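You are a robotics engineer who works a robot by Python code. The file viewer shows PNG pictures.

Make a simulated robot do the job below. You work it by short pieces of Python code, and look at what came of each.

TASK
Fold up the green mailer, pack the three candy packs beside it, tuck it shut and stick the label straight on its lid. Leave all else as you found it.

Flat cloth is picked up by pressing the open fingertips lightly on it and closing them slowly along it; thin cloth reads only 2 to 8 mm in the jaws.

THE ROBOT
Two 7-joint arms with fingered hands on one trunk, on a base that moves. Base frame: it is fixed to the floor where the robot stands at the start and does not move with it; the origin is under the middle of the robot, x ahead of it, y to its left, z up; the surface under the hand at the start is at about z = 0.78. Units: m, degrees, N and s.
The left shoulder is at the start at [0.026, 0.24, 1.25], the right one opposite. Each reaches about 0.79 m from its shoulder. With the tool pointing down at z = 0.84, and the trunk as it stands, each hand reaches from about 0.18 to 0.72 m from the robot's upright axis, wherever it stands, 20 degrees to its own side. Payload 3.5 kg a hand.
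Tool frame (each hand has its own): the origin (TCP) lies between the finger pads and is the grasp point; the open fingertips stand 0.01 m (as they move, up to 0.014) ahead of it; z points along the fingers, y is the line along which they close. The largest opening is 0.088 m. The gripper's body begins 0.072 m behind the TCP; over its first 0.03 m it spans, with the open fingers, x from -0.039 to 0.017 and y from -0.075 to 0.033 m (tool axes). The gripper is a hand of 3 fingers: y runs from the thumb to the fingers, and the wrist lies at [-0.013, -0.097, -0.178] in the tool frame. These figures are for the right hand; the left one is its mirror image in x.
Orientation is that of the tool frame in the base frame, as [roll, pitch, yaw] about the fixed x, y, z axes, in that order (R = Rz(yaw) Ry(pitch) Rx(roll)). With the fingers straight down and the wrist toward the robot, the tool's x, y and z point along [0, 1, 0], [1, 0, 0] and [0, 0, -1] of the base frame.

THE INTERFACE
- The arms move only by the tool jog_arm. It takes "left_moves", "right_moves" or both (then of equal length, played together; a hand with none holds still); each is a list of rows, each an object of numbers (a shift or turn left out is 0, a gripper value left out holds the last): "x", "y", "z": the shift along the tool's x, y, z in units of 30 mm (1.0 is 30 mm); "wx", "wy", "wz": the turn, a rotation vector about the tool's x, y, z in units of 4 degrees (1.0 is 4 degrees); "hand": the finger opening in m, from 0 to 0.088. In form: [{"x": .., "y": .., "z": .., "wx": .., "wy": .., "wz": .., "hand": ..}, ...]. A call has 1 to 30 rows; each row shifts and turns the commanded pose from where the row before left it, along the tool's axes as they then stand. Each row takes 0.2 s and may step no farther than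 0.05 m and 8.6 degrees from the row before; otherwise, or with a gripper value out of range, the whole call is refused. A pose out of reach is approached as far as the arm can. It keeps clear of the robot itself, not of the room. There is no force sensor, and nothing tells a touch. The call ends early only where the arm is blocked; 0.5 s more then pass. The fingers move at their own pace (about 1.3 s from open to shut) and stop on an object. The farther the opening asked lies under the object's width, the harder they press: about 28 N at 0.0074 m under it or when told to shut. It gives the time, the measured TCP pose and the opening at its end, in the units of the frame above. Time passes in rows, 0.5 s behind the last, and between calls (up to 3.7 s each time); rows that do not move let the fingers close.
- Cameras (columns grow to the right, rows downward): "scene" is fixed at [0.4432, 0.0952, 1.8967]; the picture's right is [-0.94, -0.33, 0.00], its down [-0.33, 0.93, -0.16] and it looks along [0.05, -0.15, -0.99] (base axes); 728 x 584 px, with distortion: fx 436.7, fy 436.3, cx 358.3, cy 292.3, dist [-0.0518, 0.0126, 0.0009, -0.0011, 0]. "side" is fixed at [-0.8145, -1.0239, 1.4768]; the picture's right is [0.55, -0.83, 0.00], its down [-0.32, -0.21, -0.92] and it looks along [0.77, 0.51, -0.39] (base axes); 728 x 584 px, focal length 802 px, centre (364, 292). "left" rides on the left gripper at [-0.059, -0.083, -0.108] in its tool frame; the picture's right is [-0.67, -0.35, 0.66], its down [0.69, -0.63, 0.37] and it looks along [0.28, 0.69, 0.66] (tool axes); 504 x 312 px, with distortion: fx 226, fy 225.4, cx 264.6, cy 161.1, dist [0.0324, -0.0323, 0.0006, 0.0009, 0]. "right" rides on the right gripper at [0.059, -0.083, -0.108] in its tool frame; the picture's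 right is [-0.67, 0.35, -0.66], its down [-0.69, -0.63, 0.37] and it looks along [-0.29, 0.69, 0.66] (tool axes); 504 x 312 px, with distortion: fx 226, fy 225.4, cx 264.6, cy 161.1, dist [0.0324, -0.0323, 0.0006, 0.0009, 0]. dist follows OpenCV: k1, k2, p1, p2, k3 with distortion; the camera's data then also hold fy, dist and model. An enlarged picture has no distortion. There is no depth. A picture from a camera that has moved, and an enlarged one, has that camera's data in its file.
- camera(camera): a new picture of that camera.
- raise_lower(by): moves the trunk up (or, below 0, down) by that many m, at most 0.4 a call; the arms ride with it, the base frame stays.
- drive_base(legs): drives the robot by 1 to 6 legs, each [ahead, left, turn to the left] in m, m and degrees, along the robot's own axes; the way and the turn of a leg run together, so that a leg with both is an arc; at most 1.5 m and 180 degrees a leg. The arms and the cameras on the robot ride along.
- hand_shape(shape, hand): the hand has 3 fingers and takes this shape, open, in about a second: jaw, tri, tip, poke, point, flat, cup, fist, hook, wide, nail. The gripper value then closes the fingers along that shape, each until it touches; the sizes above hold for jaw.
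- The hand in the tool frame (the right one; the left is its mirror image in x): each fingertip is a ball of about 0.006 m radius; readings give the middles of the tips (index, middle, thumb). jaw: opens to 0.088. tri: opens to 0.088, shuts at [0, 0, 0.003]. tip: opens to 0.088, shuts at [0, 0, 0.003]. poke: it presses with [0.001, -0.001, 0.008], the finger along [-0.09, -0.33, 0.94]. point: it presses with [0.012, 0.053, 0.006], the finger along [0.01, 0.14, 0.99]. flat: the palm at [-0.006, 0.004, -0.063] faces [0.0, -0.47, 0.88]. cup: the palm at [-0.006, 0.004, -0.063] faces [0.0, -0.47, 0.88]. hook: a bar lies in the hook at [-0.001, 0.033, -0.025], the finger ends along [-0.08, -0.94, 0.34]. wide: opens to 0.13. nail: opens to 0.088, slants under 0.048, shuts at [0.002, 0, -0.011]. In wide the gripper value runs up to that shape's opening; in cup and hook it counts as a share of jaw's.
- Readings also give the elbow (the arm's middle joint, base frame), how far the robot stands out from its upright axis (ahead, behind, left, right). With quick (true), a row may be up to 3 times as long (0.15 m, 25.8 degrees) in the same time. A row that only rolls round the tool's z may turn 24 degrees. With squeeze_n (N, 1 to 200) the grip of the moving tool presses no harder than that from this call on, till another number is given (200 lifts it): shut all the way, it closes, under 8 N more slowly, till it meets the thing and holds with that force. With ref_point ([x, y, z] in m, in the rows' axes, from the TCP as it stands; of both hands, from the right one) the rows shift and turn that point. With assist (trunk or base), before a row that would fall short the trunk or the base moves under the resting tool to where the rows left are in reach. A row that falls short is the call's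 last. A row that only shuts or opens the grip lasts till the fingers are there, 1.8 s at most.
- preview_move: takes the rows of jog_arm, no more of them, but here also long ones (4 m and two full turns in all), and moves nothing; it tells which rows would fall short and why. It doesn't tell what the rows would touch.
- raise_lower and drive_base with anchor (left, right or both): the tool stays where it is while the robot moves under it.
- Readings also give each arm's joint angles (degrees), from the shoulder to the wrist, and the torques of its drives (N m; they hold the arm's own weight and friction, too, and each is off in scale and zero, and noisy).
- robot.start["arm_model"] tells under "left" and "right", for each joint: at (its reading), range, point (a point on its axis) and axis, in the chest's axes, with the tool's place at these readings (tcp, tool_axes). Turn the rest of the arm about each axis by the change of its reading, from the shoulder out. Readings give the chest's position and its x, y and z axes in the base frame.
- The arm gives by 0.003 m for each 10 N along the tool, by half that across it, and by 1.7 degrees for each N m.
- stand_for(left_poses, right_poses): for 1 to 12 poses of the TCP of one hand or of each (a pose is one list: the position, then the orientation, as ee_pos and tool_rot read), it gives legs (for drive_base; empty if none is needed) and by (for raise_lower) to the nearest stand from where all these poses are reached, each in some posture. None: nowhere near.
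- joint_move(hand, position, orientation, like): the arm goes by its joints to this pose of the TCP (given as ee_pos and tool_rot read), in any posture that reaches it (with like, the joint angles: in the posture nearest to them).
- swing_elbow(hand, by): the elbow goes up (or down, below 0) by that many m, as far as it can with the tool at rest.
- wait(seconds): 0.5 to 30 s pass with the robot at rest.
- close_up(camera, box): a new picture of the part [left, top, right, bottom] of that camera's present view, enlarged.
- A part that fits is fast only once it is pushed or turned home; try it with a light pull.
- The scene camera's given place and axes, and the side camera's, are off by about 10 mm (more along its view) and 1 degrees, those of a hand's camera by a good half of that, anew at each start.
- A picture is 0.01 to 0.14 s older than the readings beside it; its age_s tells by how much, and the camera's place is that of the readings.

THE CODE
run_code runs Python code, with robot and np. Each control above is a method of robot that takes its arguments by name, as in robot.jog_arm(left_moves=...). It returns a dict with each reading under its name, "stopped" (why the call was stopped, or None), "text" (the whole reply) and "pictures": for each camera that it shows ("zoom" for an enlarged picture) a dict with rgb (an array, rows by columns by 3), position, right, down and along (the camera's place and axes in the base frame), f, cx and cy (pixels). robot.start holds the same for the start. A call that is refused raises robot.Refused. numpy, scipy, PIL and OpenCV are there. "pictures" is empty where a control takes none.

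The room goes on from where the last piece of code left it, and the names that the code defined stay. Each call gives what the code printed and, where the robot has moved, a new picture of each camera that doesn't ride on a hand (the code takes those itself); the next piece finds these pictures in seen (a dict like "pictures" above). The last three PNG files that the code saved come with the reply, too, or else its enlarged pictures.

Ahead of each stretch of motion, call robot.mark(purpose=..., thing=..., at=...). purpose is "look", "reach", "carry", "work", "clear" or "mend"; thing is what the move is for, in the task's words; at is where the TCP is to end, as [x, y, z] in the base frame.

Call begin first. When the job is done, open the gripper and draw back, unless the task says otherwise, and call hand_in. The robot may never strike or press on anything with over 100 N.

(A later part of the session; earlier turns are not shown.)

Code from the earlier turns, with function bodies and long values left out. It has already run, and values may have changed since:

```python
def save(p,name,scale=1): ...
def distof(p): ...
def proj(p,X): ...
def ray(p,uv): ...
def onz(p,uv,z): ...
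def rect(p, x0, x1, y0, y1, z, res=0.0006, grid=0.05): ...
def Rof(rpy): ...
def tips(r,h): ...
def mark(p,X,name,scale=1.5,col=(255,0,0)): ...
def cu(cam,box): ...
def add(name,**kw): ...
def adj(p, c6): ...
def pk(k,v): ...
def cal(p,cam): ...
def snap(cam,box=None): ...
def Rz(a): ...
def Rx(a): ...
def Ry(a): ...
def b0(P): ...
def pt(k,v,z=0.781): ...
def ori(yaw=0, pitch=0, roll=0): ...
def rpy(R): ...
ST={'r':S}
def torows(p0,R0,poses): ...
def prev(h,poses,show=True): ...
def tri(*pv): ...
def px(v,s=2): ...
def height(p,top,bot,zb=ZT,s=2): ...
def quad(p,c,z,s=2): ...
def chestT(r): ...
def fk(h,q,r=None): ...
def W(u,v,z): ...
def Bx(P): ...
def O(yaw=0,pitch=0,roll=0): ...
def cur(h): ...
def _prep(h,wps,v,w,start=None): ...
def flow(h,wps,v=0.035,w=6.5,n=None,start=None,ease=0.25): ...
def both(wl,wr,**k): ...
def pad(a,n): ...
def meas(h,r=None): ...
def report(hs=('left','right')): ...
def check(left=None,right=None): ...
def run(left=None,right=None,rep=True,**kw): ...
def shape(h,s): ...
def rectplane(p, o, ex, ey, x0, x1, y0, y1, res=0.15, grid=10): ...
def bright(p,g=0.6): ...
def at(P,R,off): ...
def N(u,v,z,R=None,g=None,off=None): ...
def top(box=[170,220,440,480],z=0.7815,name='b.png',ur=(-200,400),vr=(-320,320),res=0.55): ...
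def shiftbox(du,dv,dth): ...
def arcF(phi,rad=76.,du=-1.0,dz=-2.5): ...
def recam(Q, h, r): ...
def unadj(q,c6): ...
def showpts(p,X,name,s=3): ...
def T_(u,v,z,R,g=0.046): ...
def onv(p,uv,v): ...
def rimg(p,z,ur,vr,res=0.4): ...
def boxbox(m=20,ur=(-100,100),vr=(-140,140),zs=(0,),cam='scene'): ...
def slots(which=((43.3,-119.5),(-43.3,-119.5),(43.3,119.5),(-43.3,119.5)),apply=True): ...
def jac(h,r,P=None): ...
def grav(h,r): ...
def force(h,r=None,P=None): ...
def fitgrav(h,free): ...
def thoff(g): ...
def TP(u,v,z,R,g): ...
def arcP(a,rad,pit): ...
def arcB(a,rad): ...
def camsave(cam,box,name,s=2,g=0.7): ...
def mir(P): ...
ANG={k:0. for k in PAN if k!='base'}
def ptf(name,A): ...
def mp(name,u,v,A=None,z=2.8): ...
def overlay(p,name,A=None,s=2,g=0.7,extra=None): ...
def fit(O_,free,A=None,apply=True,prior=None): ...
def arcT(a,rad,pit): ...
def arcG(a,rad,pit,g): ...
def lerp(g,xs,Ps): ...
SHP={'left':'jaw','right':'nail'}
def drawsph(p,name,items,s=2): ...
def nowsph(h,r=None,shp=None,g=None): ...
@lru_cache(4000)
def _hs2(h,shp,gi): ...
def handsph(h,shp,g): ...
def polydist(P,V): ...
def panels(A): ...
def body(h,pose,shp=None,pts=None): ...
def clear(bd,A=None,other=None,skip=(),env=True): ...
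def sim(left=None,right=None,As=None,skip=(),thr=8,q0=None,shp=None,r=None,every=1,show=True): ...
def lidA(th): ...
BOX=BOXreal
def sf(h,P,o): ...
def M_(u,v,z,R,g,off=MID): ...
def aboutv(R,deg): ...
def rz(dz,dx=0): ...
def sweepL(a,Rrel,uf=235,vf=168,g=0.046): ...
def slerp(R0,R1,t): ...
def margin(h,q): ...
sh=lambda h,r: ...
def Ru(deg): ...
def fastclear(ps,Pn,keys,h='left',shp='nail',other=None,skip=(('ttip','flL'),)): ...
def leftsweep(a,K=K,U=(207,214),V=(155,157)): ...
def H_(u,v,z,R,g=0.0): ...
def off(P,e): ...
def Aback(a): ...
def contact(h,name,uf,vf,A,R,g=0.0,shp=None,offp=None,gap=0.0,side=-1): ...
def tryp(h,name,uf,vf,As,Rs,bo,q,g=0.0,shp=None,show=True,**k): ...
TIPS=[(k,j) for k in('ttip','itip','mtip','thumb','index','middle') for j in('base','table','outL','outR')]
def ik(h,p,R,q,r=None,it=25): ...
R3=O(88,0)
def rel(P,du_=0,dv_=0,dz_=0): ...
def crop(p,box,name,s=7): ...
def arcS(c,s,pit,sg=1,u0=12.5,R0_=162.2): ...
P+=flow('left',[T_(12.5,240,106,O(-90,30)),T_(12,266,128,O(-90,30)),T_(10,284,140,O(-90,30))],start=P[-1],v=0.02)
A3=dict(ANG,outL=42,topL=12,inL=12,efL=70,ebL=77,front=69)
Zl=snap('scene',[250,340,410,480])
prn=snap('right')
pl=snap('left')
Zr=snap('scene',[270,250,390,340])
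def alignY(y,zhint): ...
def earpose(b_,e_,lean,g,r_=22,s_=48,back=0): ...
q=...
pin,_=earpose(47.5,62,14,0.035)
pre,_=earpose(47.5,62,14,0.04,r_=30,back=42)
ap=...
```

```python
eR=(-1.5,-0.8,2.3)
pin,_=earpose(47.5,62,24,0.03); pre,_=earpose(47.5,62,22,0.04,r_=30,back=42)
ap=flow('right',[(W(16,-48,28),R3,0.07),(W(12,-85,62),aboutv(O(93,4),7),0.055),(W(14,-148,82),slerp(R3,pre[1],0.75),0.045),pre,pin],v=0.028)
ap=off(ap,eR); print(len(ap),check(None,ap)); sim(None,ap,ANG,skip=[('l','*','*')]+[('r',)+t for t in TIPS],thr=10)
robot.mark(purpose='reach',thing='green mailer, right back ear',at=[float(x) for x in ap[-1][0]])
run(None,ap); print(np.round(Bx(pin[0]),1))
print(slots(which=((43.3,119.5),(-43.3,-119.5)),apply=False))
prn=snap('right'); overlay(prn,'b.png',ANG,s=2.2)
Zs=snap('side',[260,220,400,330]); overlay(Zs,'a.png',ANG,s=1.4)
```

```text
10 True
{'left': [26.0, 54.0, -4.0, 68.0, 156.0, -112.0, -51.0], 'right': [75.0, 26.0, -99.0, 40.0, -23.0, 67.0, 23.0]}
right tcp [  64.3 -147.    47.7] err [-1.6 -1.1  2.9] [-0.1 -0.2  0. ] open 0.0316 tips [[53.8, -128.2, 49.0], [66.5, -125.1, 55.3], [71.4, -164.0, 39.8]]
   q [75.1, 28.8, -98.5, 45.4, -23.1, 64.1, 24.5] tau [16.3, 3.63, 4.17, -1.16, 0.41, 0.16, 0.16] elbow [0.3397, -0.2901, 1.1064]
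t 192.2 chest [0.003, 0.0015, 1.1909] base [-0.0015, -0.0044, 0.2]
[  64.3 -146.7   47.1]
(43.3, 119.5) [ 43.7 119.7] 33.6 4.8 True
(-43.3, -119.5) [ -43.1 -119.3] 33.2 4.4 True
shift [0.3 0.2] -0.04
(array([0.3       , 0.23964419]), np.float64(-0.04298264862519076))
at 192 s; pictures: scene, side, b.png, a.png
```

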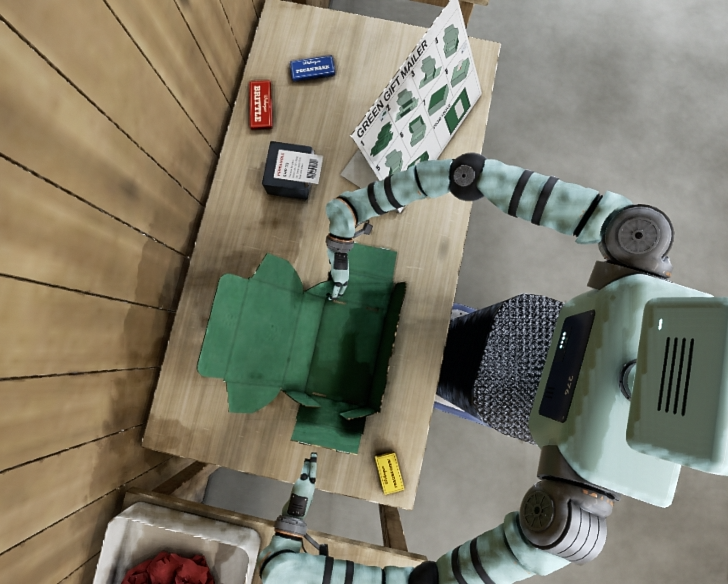

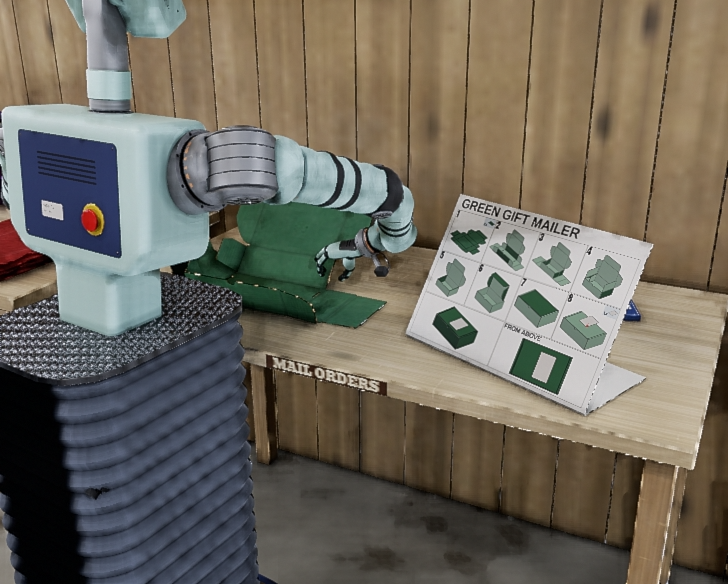

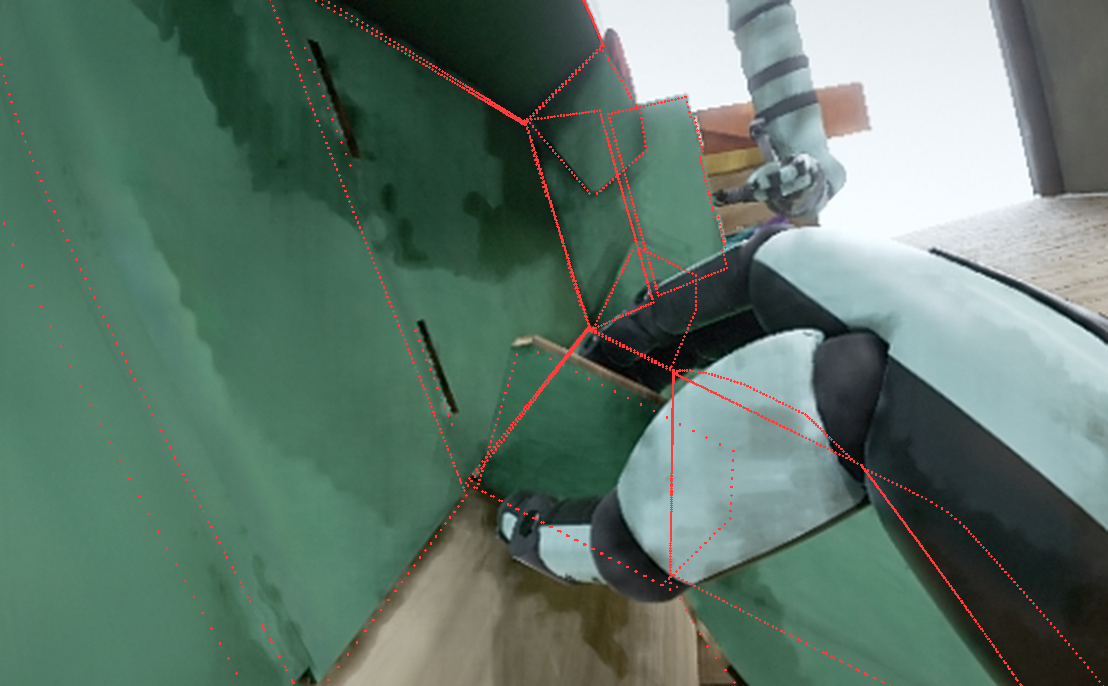

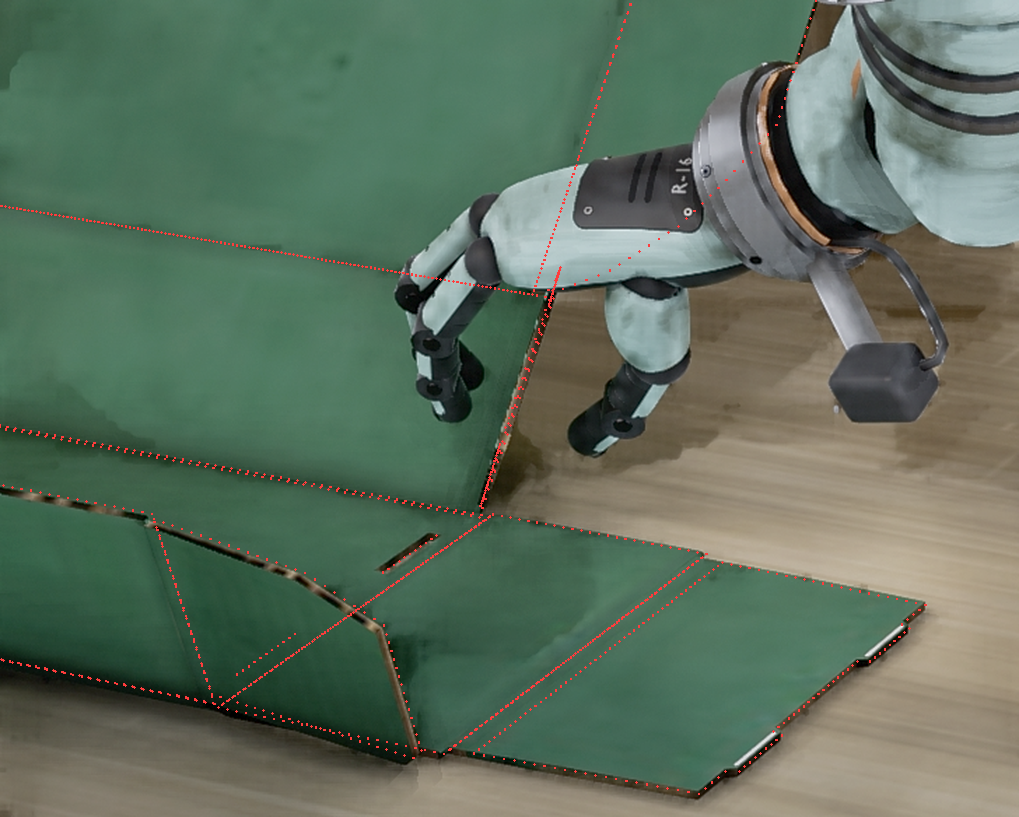

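```python
c0=cur('right')
robot.mark(purpose='work',thing='green mailer, stand the back wall upright by its ear',at=[float(x) for x in earpose(86,64,18,0)[0][0]])
P=[(c0[0],c0[1],0.0)]
run(None,P,squeeze_n=14)
P=off([earpose(b_,e_,l_,0.0)[0] for b_,e_,l_ in[(50,62,24),(55,62,23.5),(62,62.5,22.5),(69,63,21),(76,63.5,20),(82,64,19),(86,64,18)]],eR)
run(None,P); print(force('right'))
A3=dict(ANG,back=86,ebR=64)
print(slots(which=((43.3,119.5),(-43.3,-119.5)),apply=False))
Zt=snap('scene',[250,230,450,470]); overlay(Zt,'c.png',A3,s=1.4)
Zs=snap('side',[180,130,420,340]); overlay(Zs,'a.png',A3,s=1.4)
pl=snap('left'); overlay(pl,'b.png',A3,s=2.2)
```

```text
right tcp [  63.8 -146.4   48. ] err [-2.  -0.5  3.2] [-0.1 -0.2  0.1] open 0.0 tips [[62.7, -144.8, 45.6], [71.0, -141.0, 47.8], [67.9, -154.2, 42.7]]
   q [75.1, 28.8, -98.5, 45.3, -23.1, 64.2, 24.4] tau [15.73, 3.96, 3.77, -1.7, 0.25, 0.05, 0.1] elbow [0.3397, -0.2901, 1.1064]
t 194.5 chest [0.0027, 0.0015, 1.1909] base [-0.0015, -0.0044, 0.2]
right tcp [  39.3 -145.4   28.8] err [-1.5 -1.3  3.8] [ 0.2 -0.3 -0.2] open 0.0 tips [[38.3, -146.6, 25.8], [45.6, -140.9, 28.1], [43.9, -154.0, 26.6]]
   q [84.3, 27.6, -110.8, 55.3, -30.8, 53.4, 40.6] tau [13.85, 3.44, 2.16, -2.03, -0.27, -0.47, 0.21] elbow [0.3538, -0.2704, 1.1438]
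t 196.2 chest [0.0019, 0.0022, 1.1918] base [-0.0015, -0.0044, 0.2]
[ 0.9 -1.6 -4.7]
(43.3, 119.5) [ 43.5 119.2] 59.6 9.2 False
(-43.3, -119.5) [ -42.9 -121.1] 33.6 6.0 True
None
at 196 s; pictures: scene, side, c.png, a.png, b.png
```

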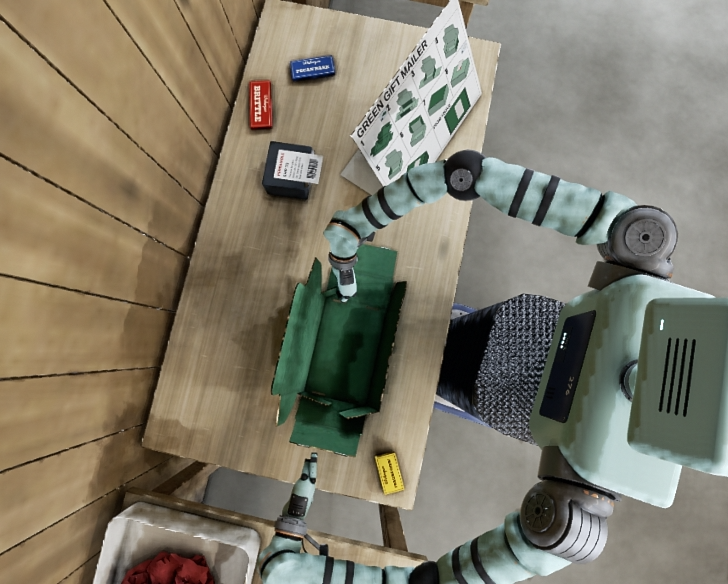

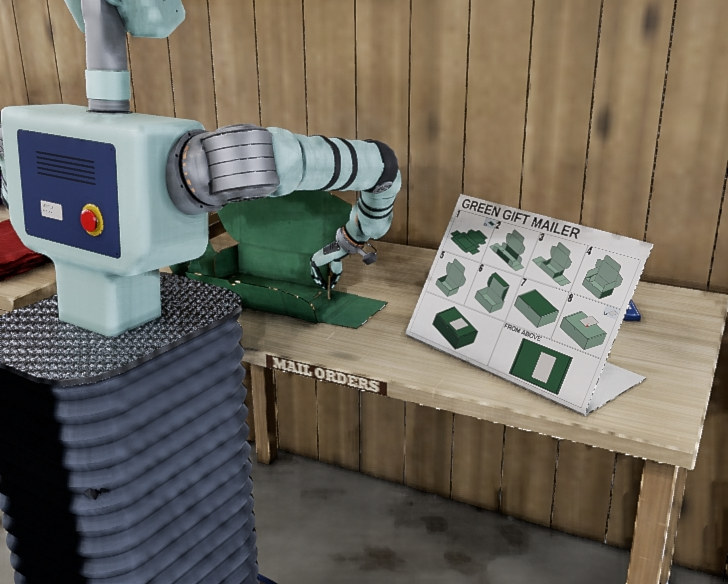

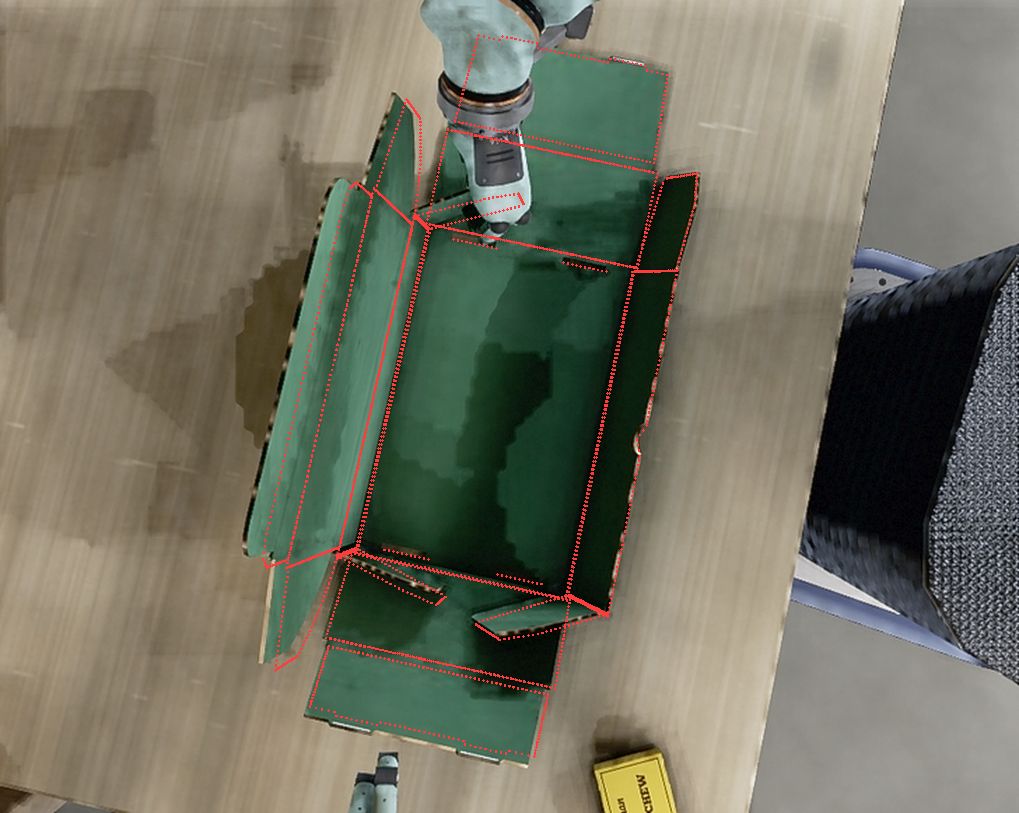

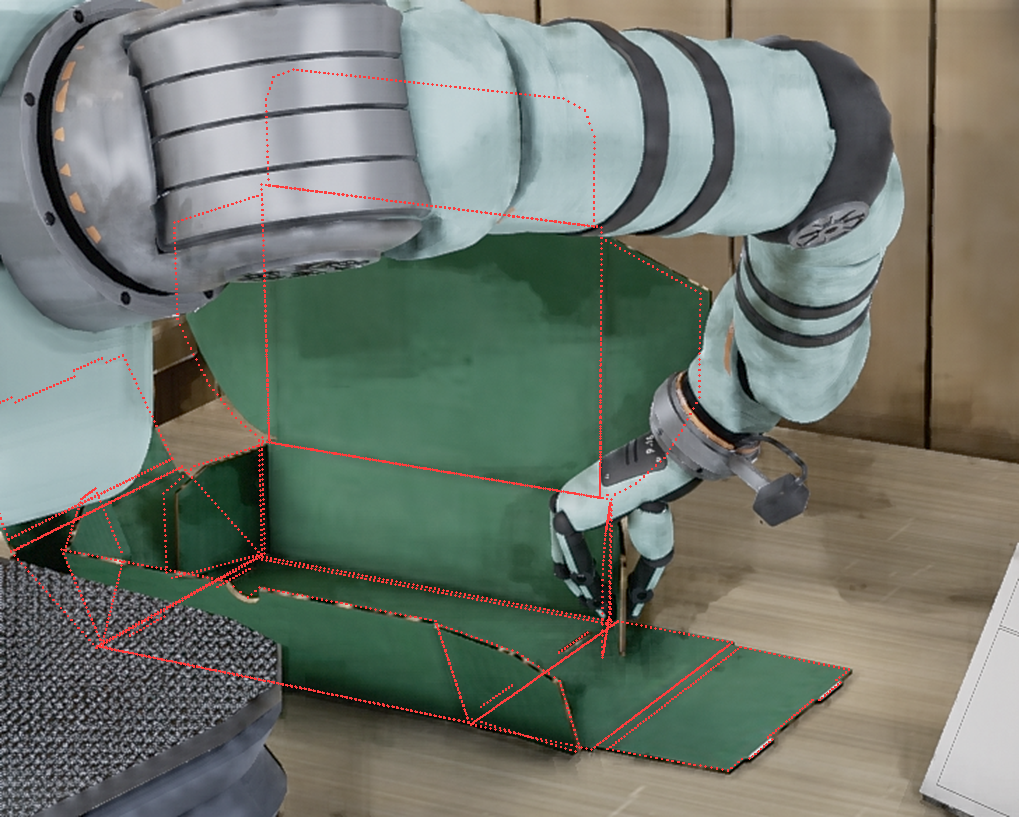

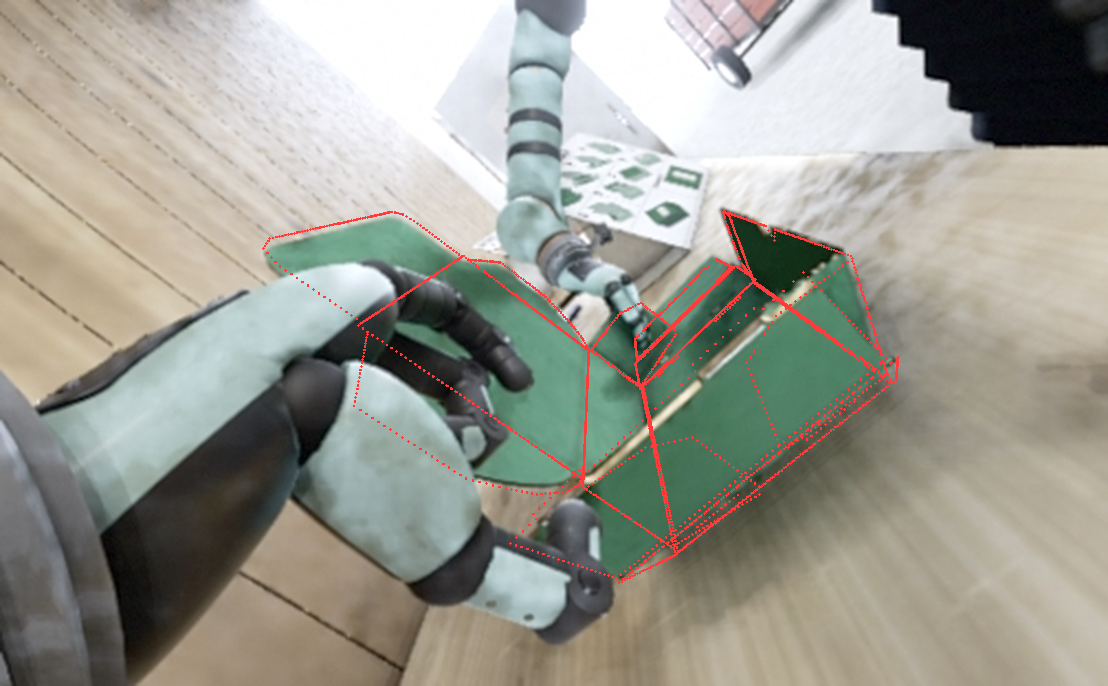

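```python
shiftbox(0.3,-1.3,0); ANG.update(back=83.5,ebR=61,outL=37,ebL=80)
def Aroll(o,r_,sd='L',base=None): return dict(base or ANG,**{'out'+sd:o,'top'+sd:r_/2,'in'+sd:r_/2})
def rollpose(o,r_,pit,D,sd='L',u0=3,vf=264,gap=0.0):
    sg=1 if sd=='L' else -1; A=Aroll(o,r_,sd); F=mp('in'+sd,u0,sg*vf,A,z=-6.3-gap); R=O(-90*sg,pit)
    return (at(W(*F),R,np.array([0.002*sg,D/2000,0.0025])),R,D/1000-0.012)
KR=[(37,24,34,30),(48,36,34,36),(61,43,32,50),(76,50,30,66),(90,58,28,80),(90,75,26,80),(90,90,23,77),(90,110,17,70),(90,130,10,60),(90,150,5,47),(90,165,2,35),(90,178,0,24)]
pm=meas('right'); bh=body('right',(pm[0],pm[1],0.0),'jaw',fk('right',ST['r']['right_joint angles'])[2])
q=np.array(ST['r']['left_joint angles'],float)
for k in KR:
    ps=rollpose(*k); q,e,pts=ik('left',ps[0],ps[1],q,it=60); A=Aroll(k[0],k[1],base=dict(ANG,efL=90 if k[0]>80 else 70,ebL=90,front=85 if k[1]>80 else 68))
    print(k,'F',np.round(Bx(ps[0]+ps[1]@np.array([0,k[3]/2000,0.0025])))[1:],'T',np.round(Bx(ps[0]+ps[1]@np.array([0,-k[3]/2000,0.0015])))[1:],'e%.0f'%(e*1000),np.round(q).astype(int).tolist(),clear(body('left',ps,'jaw',pts),A,bh,[('itip','inL'),('mtip','inL')])[:3])
```

```text
(37, 24, 34, 30) F [225.  96.] T [251.  80.] e0 [24, 47, -4, 63, 154, -112, -59] [(-5.8, 'middle', 'inL'), (45.7, 'mtip', 'topL'), (53.2, 'mtip', 'outL')]
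(48, 36, 34, 36) F [194. 117.] T [224.  98.] e0 [23, 47, -4, 71, 151, -107, -55] [(0.2, 'middle', 'inL'), (46.0, 'mtip', 'topL'), (52.8, 'ttip', 'outL')]
(61, 43, 32, 50) F [159. 129.] T [202. 103.] e0 [23, 46, -5, 78, 146, -101, -52] [(2.7, 'middle', 'inL'), (38.2, 'ttip', 'topL'), (43.8, 'ttip', 'outL')]
(76, 50, 30, 66) F [118. 130.] T [176.  98.] e0 [23, 44, -7, 82, 139, -96, -50] [(5.0, 'middle', 'inL'), (27.4, 'ttip', 'topL'), (30.0, 'ttip', 'outL')]
(90, 58, 28, 80) F [ 82. 119.] T [153.  82.] e0 [24, 41, -10, 84, 133, -93, -49] [(6.3, 'middle', 'inL'), (18.0, 'ttip', 'outL'), (18.0, 'ttip', 'topL')]
(90, 75, 26, 80) F [ 72. 104.] T [145.  70.] e0 [24, 40, -11, 84, 129, -91, -49] [(6.5, 'middle', 'inL'), (9.5, 'ttip', 'outL'), (11.0, 'ttip', 'topL')]
(90, 90, 23, 77) F [68. 90.] T [139.  61.] e0 [25, 39, -13, 84, 125, -90, -48] [(3.9, 'ttip', 'outL'), (6.4, 'middle', 'inL'), (7.8, 'thumb', 'topL')]
(90, 110, 17, 70) F [67. 70.] T [135.  50.] e0 [26, 39, -16, 85, 119, -89, -45] [(-0.3, 'ttip', 'outL'), (4.3, 'thumb', 'topL'), (6.0, 'middle', 'inL')]
(90, 130, 10, 60) F [74. 51.] T [133.  42.] e0 [27, 40, -19, 86, 113, -89, -41] [(-1.7, 'ttip', 'outL'), (3.0, 'thumb', 'topL'), (4.3, 'ttip', 'ebL')]
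(90, 150, 5, 47) F [86. 36.] T [133.  33.] e0 [28, 40, -21, 86, 109, -89, -39] [(-1.7, 'ttip', 'outL'), (3.7, 'ttip', 'ebL'), (4.0, 'thumb', 'topL')]
(90, 165, 2, 35) F [98. 28.] T [133.  27.] e0 [29, 41, -23, 86, 107, -89, -38] [(-1.4, 'ttip', 'outL'), (3.6, 'index', 'inL'), (3.6, 'ttip', 'ebL')]
(90, 178, 0, 24) F [110.  23.] T [134.  24.] e0 [29, 41, -23, 86, 106, -90, -37] [(-0.5, 'ttip', 'outL'), (2.8, 'index', 'inL'), (4.1, 'ttip', 'ebL')]
at 196 s; pictures: none, as the robot has not moved
```

```python
robot.mark(purpose='reach',thing='green mailer, left side wall',at=[float(x) for x in rollpose(37,24,34,30,gap=14)[0]])
shape('left','jaw'); SHP['left']='jaw'
eL=(-1.8,-3.5,1.2)
pre=rollpose(37,24,34,30,gap=15)
ap=flow('left',off([(W(6,262,128),O(-90,32),0.018),(W(4,262,98),O(-90,34),0.018),pre],eL),v=0.016)
ap=[(p[0],p[1],0.018) for p in ap]
st=[rollpose(37,24,34,30,gap=6),rollpose(48,36,34,36)]+[rollpose(*k) for k in KR[2:7]]+[rollpose(90,97,21,75)]
sw=flow('left',off(st,eL),start=ap[-1],v=0.016); print(len(ap),len(sw),check(ap+sw))
run(ap,[cur('right')],rep=False,squeeze_n=200)
robot.mark(purpose='work',thing='green mailer, raise the left side wall and roll it in',at=[float(x) for x in sw[-1][0]])
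run(sw,None); print(force('left'),force('right')); report(('right',))
A3=Aroll(90,97,base=dict(ANG,efL=92,ebL=90,front=78))
Zt=snap('scene',[270,290,430,450]); overlay(Zt,'c.png',A3,s=1.4)
pl=snap('left'); overlay(pl,'a.png',A3,s=2.2)
prn=snap('right',[200,0,400,160]); overlay(prn,'b.png',A3,s=2)
```

```text
[[-0.0057, 0.0437, 0.004], [0.0089, 0.0433, 0.0042], [-0.0018, -0.0496, 0.0011]] 0.0784
8 13 True
left tcp [  0.7 101.   75.8] err [-2.1 -5.3  5.2] [-0.8  0.1 -0. ] open 0.0447 tips [[-4.7, 69.6, 83.3], [9.5, 68.2, 85.6], [-0.7, 116.4, 67.2]]
   q [24.6, 36.0, -9.1, 85.1, 122.4, -94.3, -44.4] tau [7.69, 6.52, 2.34, 1.71, -0.79, -0.36, -0.12] elbow [0.173, 0.4016, 0.9688]
t 203.1 chest [0.0014, 0.0003, 1.1904] base [-0.0015, -0.0044, 0.2]
[ 1.7  1.1 -7.5] [-1.5 -1.  -1.1]
right tcp [  41.  -144.9   28.4] err [ 0.5 -2.1  3.4] [ 0.1 -0.4  0. ] open 0.0 tips [[36.8, -144.9, 24.3], [50.4, -141.2, 28.4], [41.6, -152.2, 26.6]]
   q [84.3, 27.5, -110.9, 55.2, -30.9, 53.5, 40.6] tau [14.28, 3.2, 3.43, -1.27, 0.12, 0.2, 0.16] elbow [0.3535, -0.2716, 1.1449]
t 203.1 chest [0.0014, 0.0003, 1.1904] base [-0.0015, -0.0044, 0.2]
at 204 s; pictures: scene, side, c.png, a.png, b.png
```

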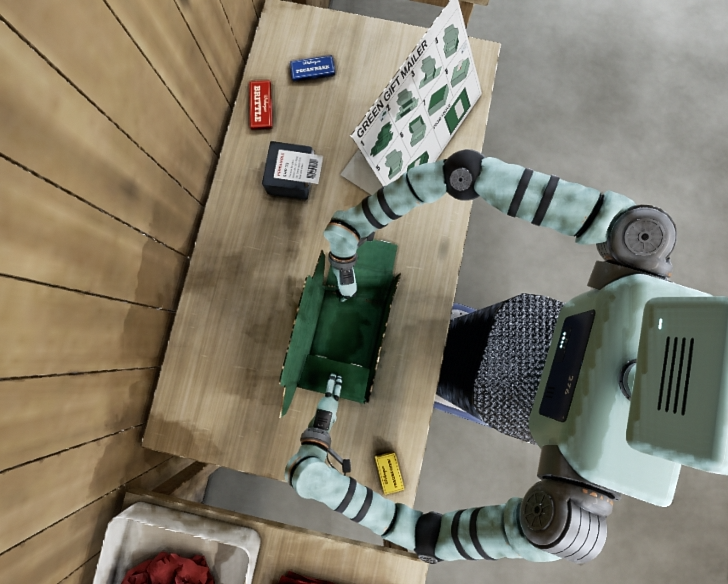

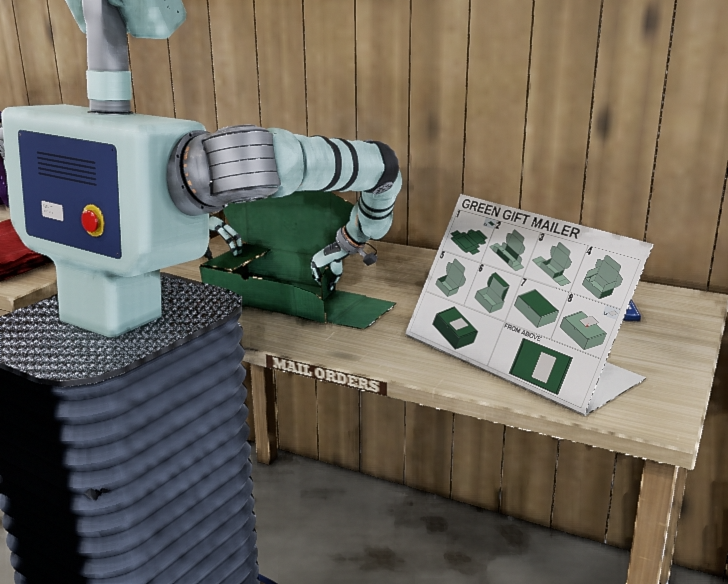

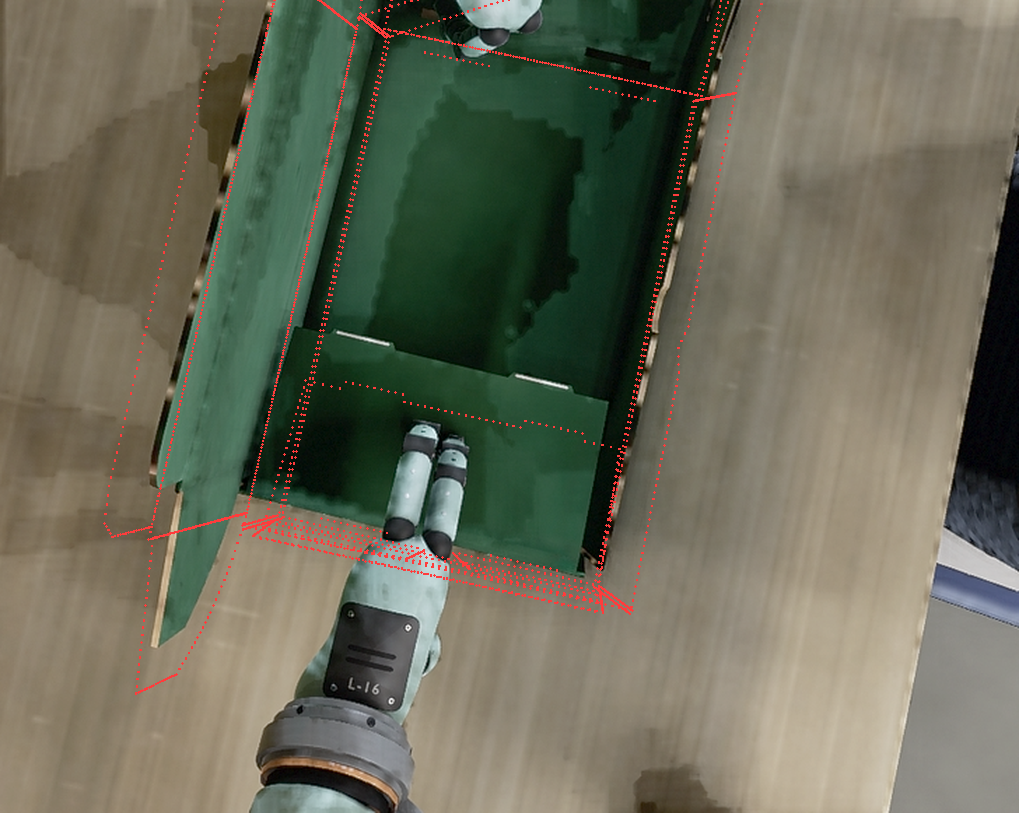

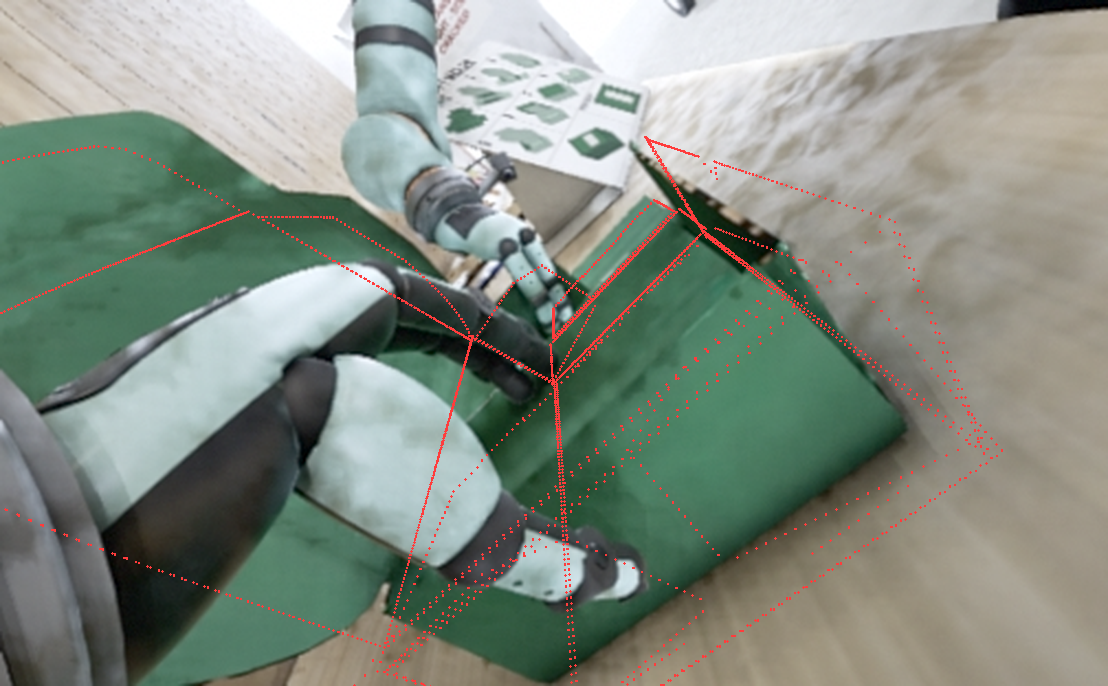

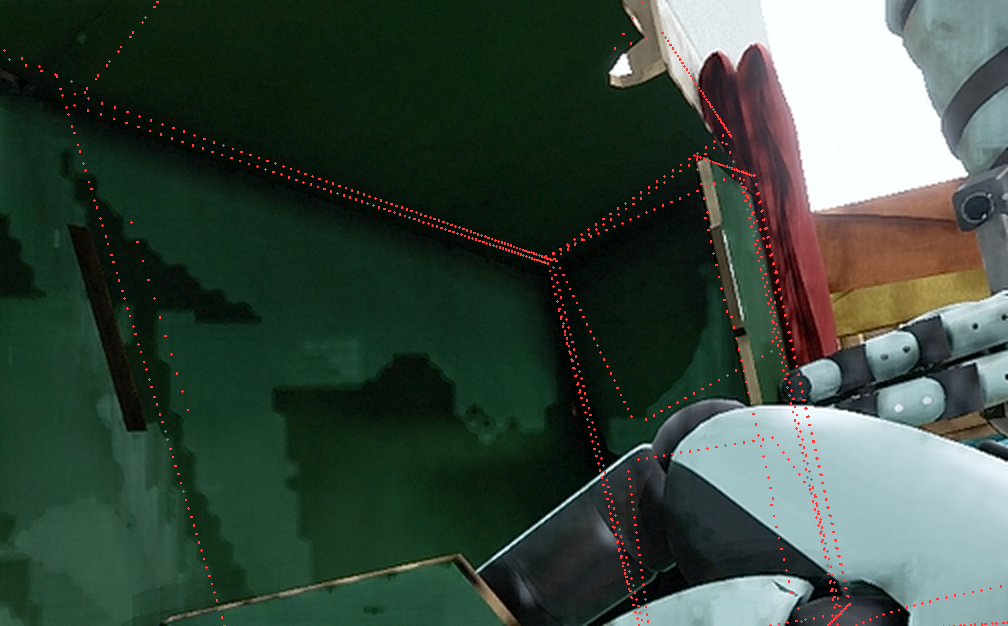

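```python
ST['r']=robot.wait(seconds=0.5); report(); print(force('left'),force('right'))
Zt=snap('scene',[270,230,430,430]); save(bright(Zt,0.55),'c.png',1.6)
Zs=snap('side',[190,220,400,340]); save(bright(Zs,0.6),'a.png',1.6)
pl=snap('left'); save(bright(pl,0.7),'b.png',2.2)
```

```text
left tcp [  1.7 101.7  73.9] err [-1.1 -4.6  3.3] [-0.6 -0.2 -0. ] open 0.0636 tips [[-3.8, 65.6, 84.7], [11.0, 63.8, 84.0], [2.2, 135.7, 57.4]]
   q [24.5, 36.1, -9.1, 85.2, 122.1, -94.3, -44.5] tau [9.11, 6.13, 3.02, 3.25, 0.07, 0.12, -0.01] elbow [0.173, 0.4016, 0.9688]
right tcp [  40.9 -144.5   28.5] err [ 0.5 -1.7  3.5] [ 0.  -0.4 -0. ] open 0.0 tips [[35.3, -144.9, 23.2], [50.4, -140.8, 28.5], [41.9, -153.1, 25.6]]
   q [84.4, 27.6, -110.9, 55.5, -30.8, 53.3, 40.7] tau [14.86, 2.79, 3.88, -1.62, 0.26, 0.02, 0.11] elbow [0.3524, -0.2742, 1.1438]
t 204.1 chest [0.0011, 0.0012, 1.1899] base [-0.0015, -0.0044, 0.2]
[ 0.6  0.  -2.9] [-0.1  0.2 -1.2]
at 204 s; pictures: scene, side, c.png, a.png, b.png
```

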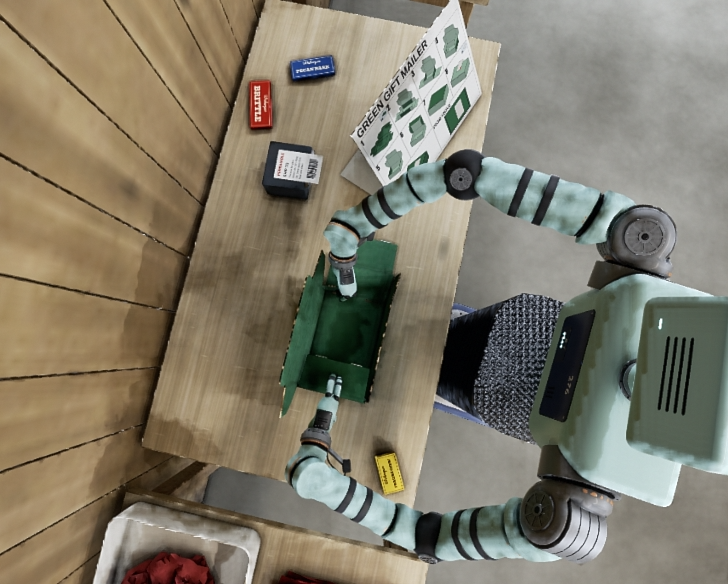

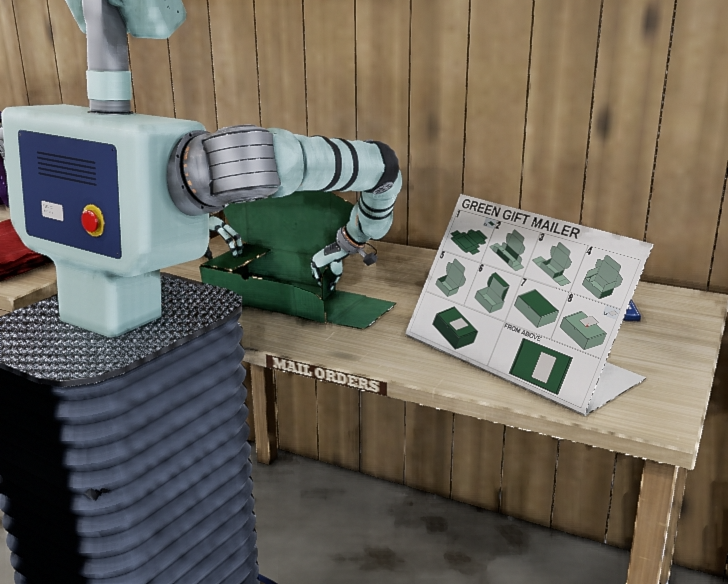

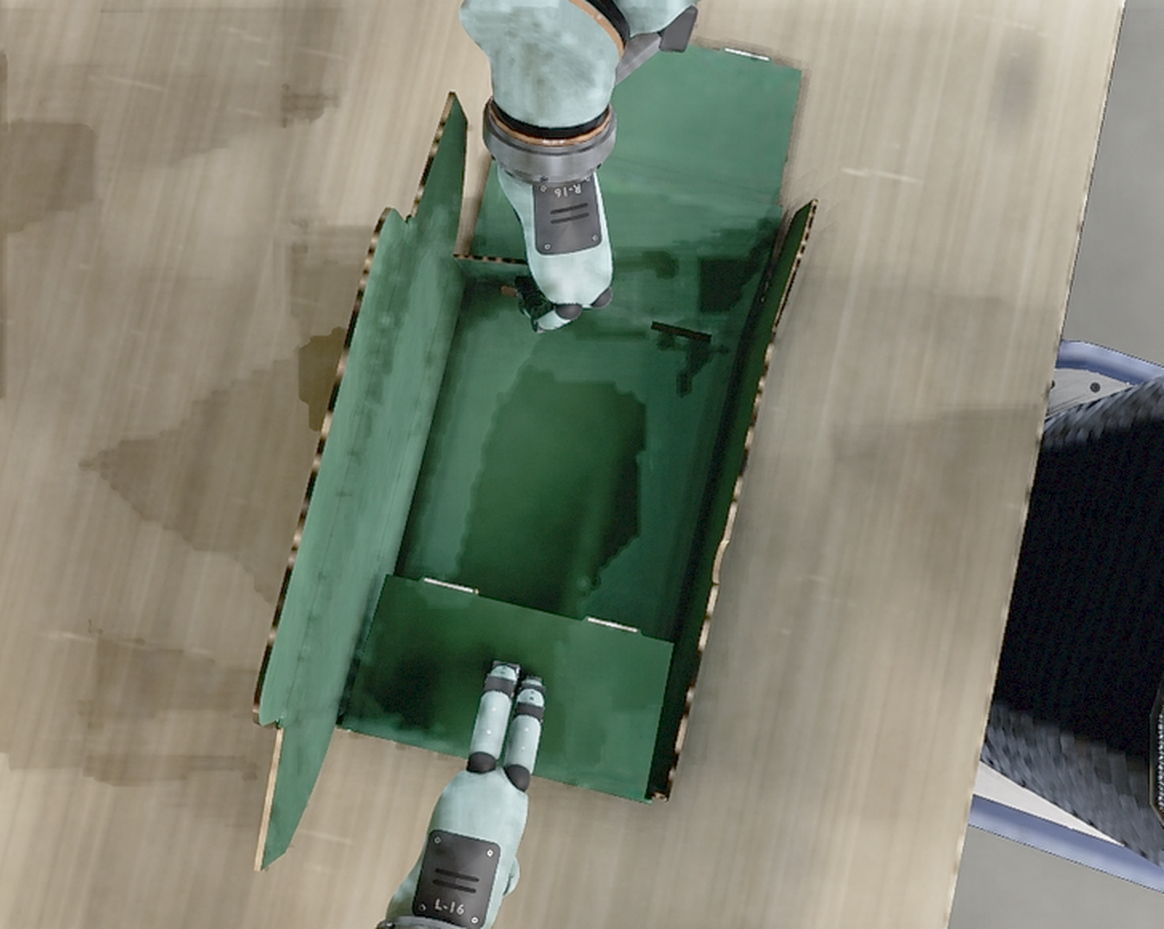

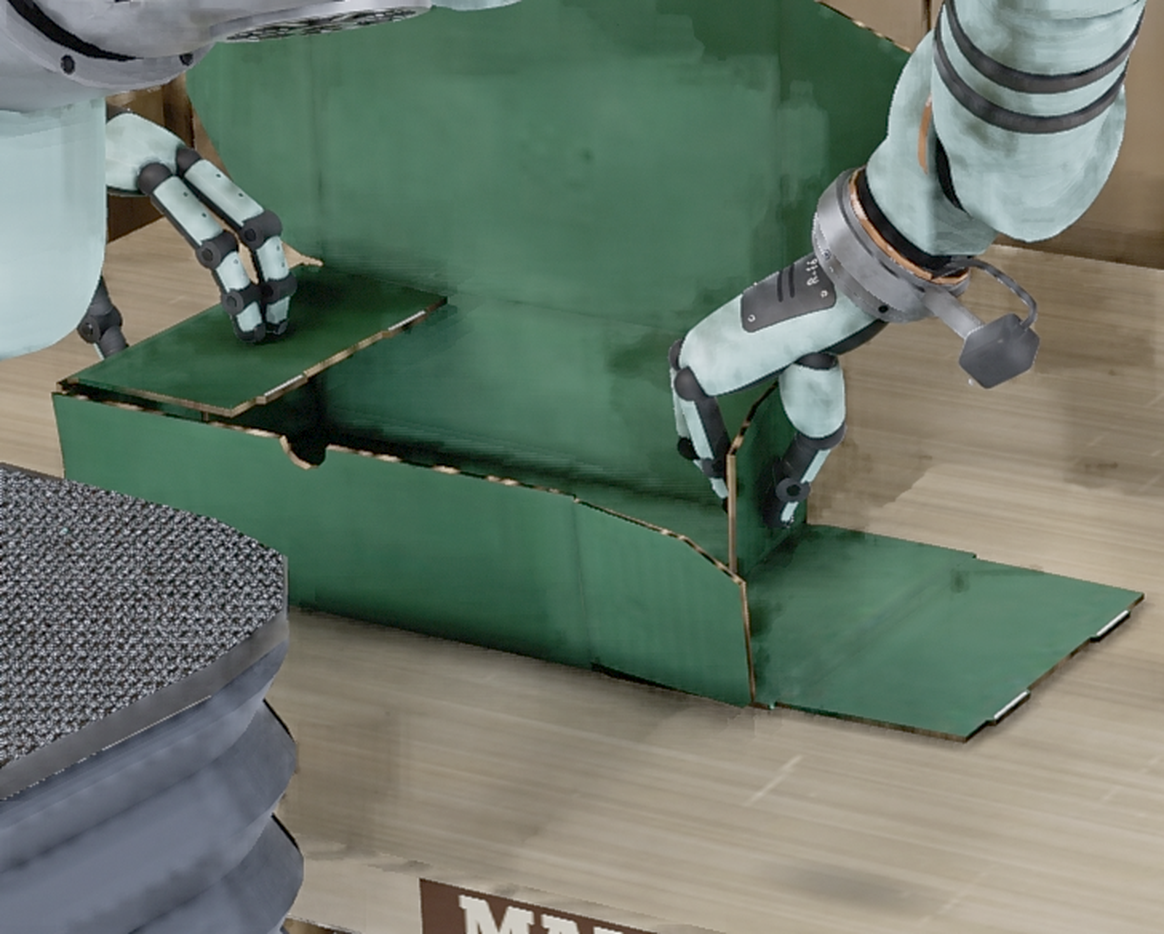

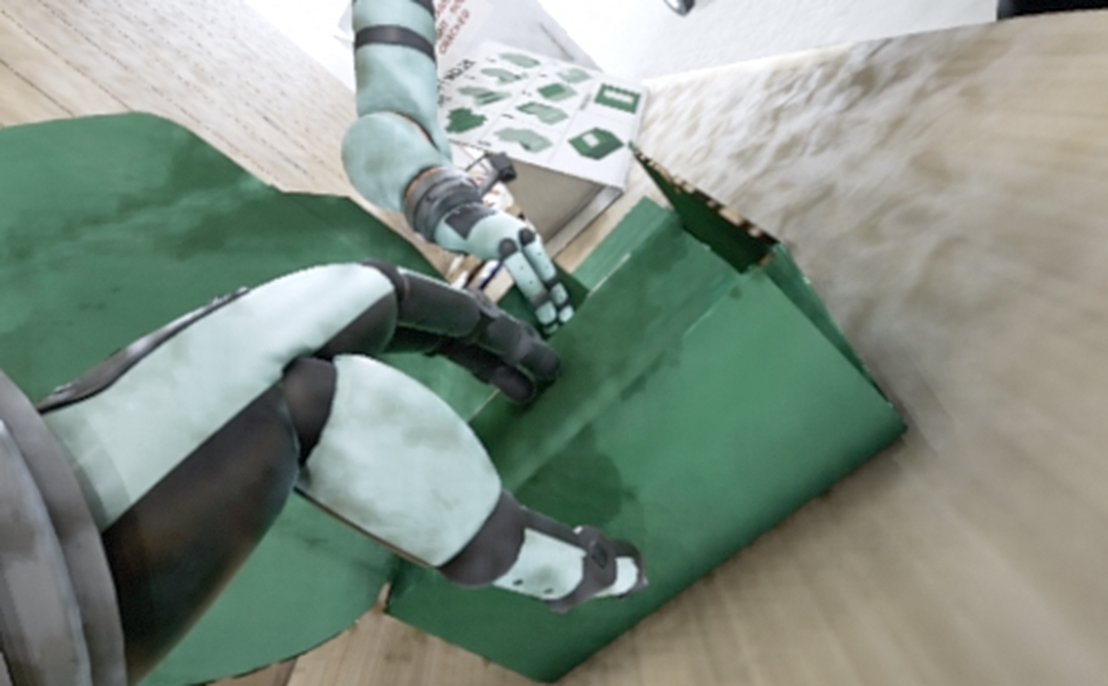

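```python
obs=[(Zt,1.6,(653,325),('base',-26.5,-119.5)),(Zt,1.6,(711,339),('base',-60,-119.5)),(Zt,1.6,(801,70),('inR',-75.6,-280.6)),(Zt,1.6,(781,206),('outR',-83,-202.5)),(Zt,1.6,(814,201),('efR',-139,-200,1.4)),(Zt,1.6,(667,799),('front',-157,123.7,0)),
(Zt,1.6,(386,575),('inL',75.6,280.6,0)),(Zt,1.6,(672,643),('inL',-75.6,280.6,0)),(Zt,1.6,(453,93),('flR',287,-180.2,1.4)),(Zt,1.6,(260,869),('flL',287,180.2,1.4)),(Zt,1.6,(456,257),('back',157.5,-123.7,1.4)),(Zt,1.6,(651,802),('outL',-83,202.5,0)),
(Zs,1.6,(968,737),('inR',-75.6,-280.6)),(Zs,1.6,(1143,594),('inR',75.6,-280.6)),(Zs,1.6,(232,412),('inL',-75.6,280.6,0)),(Zs,1.6,(446,298),('inL',75.6,280.6,0)),(Zs,1.6,(54,393),('front',-157,123.7,0)),(Zs,1.6,(744,582),('efR',-139,-200,1.4)),(Zs,1.6,(732,455),('ebR',139,-200,1.4)),(Zs,1.6,(63,382),('inL',-79,210,0))]
A=Aroll(90,92,base=dict(ANG,efL=92,ebL=90,front=86,back=88,ebR=75,du=5,dv=-19,dth=0))
B=fit(obs,['du','dv','dth','front','back','lid','outL','topL','inL','ebR'],A,apply=True,prior={'topL':0.02,'inL':0.02})
overlay(Zs,'a.png',ANG,s=1.6); report()
```

```text
{'du': (8.4, 0.2), 'dv': (-18.1, 0.2), 'dth': (-1.2, 0.1), 'front': (84.0, 0.3), 'back': (89.5, 0.3), 'lid': (-1.4, 0.5), 'outL': (91.1, 0.2), 'topL': (87.7, 4.8), 'inL': (3.3, 5.3), 'ebR': (82.3, 0.5)} res mm [0.5, 0.2, 0.8, 1.2, 1.6, 1.4, 1.5, 1.7, 0.5, 0.9, 1.7, 1.6, 0.6, 0.5, 1.2, 1.0, 1.5, 0.9, 0.7, 7.0]
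left tcp [ -9.2 119.6  73.9] err [-1.  -4.6  3.3] [-0.6 -0.2 -0. ] open 0.0636 tips [[-13.9, 83.4, 84.7], [1.0, 81.9, 84.0], [-9.3, 153.6, 57.4]]
   q [24.5, 36.1, -9.1, 85.2, 122.1, -94.3, -44.5] tau [9.11, 6.13, 3.02, 3.25, 0.07, 0.12, -0.01] elbow [0.173, 0.4016, 0.9688]
right tcp [  35.1 -125.8   28.5] err [ 0.5 -1.7  3.5] [ 0.  -0.4 -0. ] open 0.0 tips [[29.5, -126.2, 23.2], [44.5, -121.8, 28.5], [36.3, -134.3, 25.6]]
   q [84.4, 27.6, -110.9, 55.5, -30.8, 53.3, 40.7] tau [14.86, 2.79, 3.88, -1.62, 0.26, 0.02, 0.11] elbow [0.3524, -0.2742, 1.1438]
t 204.1 chest [0.0011, 0.0012, 1.1899] base [-0.0015, -0.0044, 0.2]
at 204 s; pictures: a.png
```

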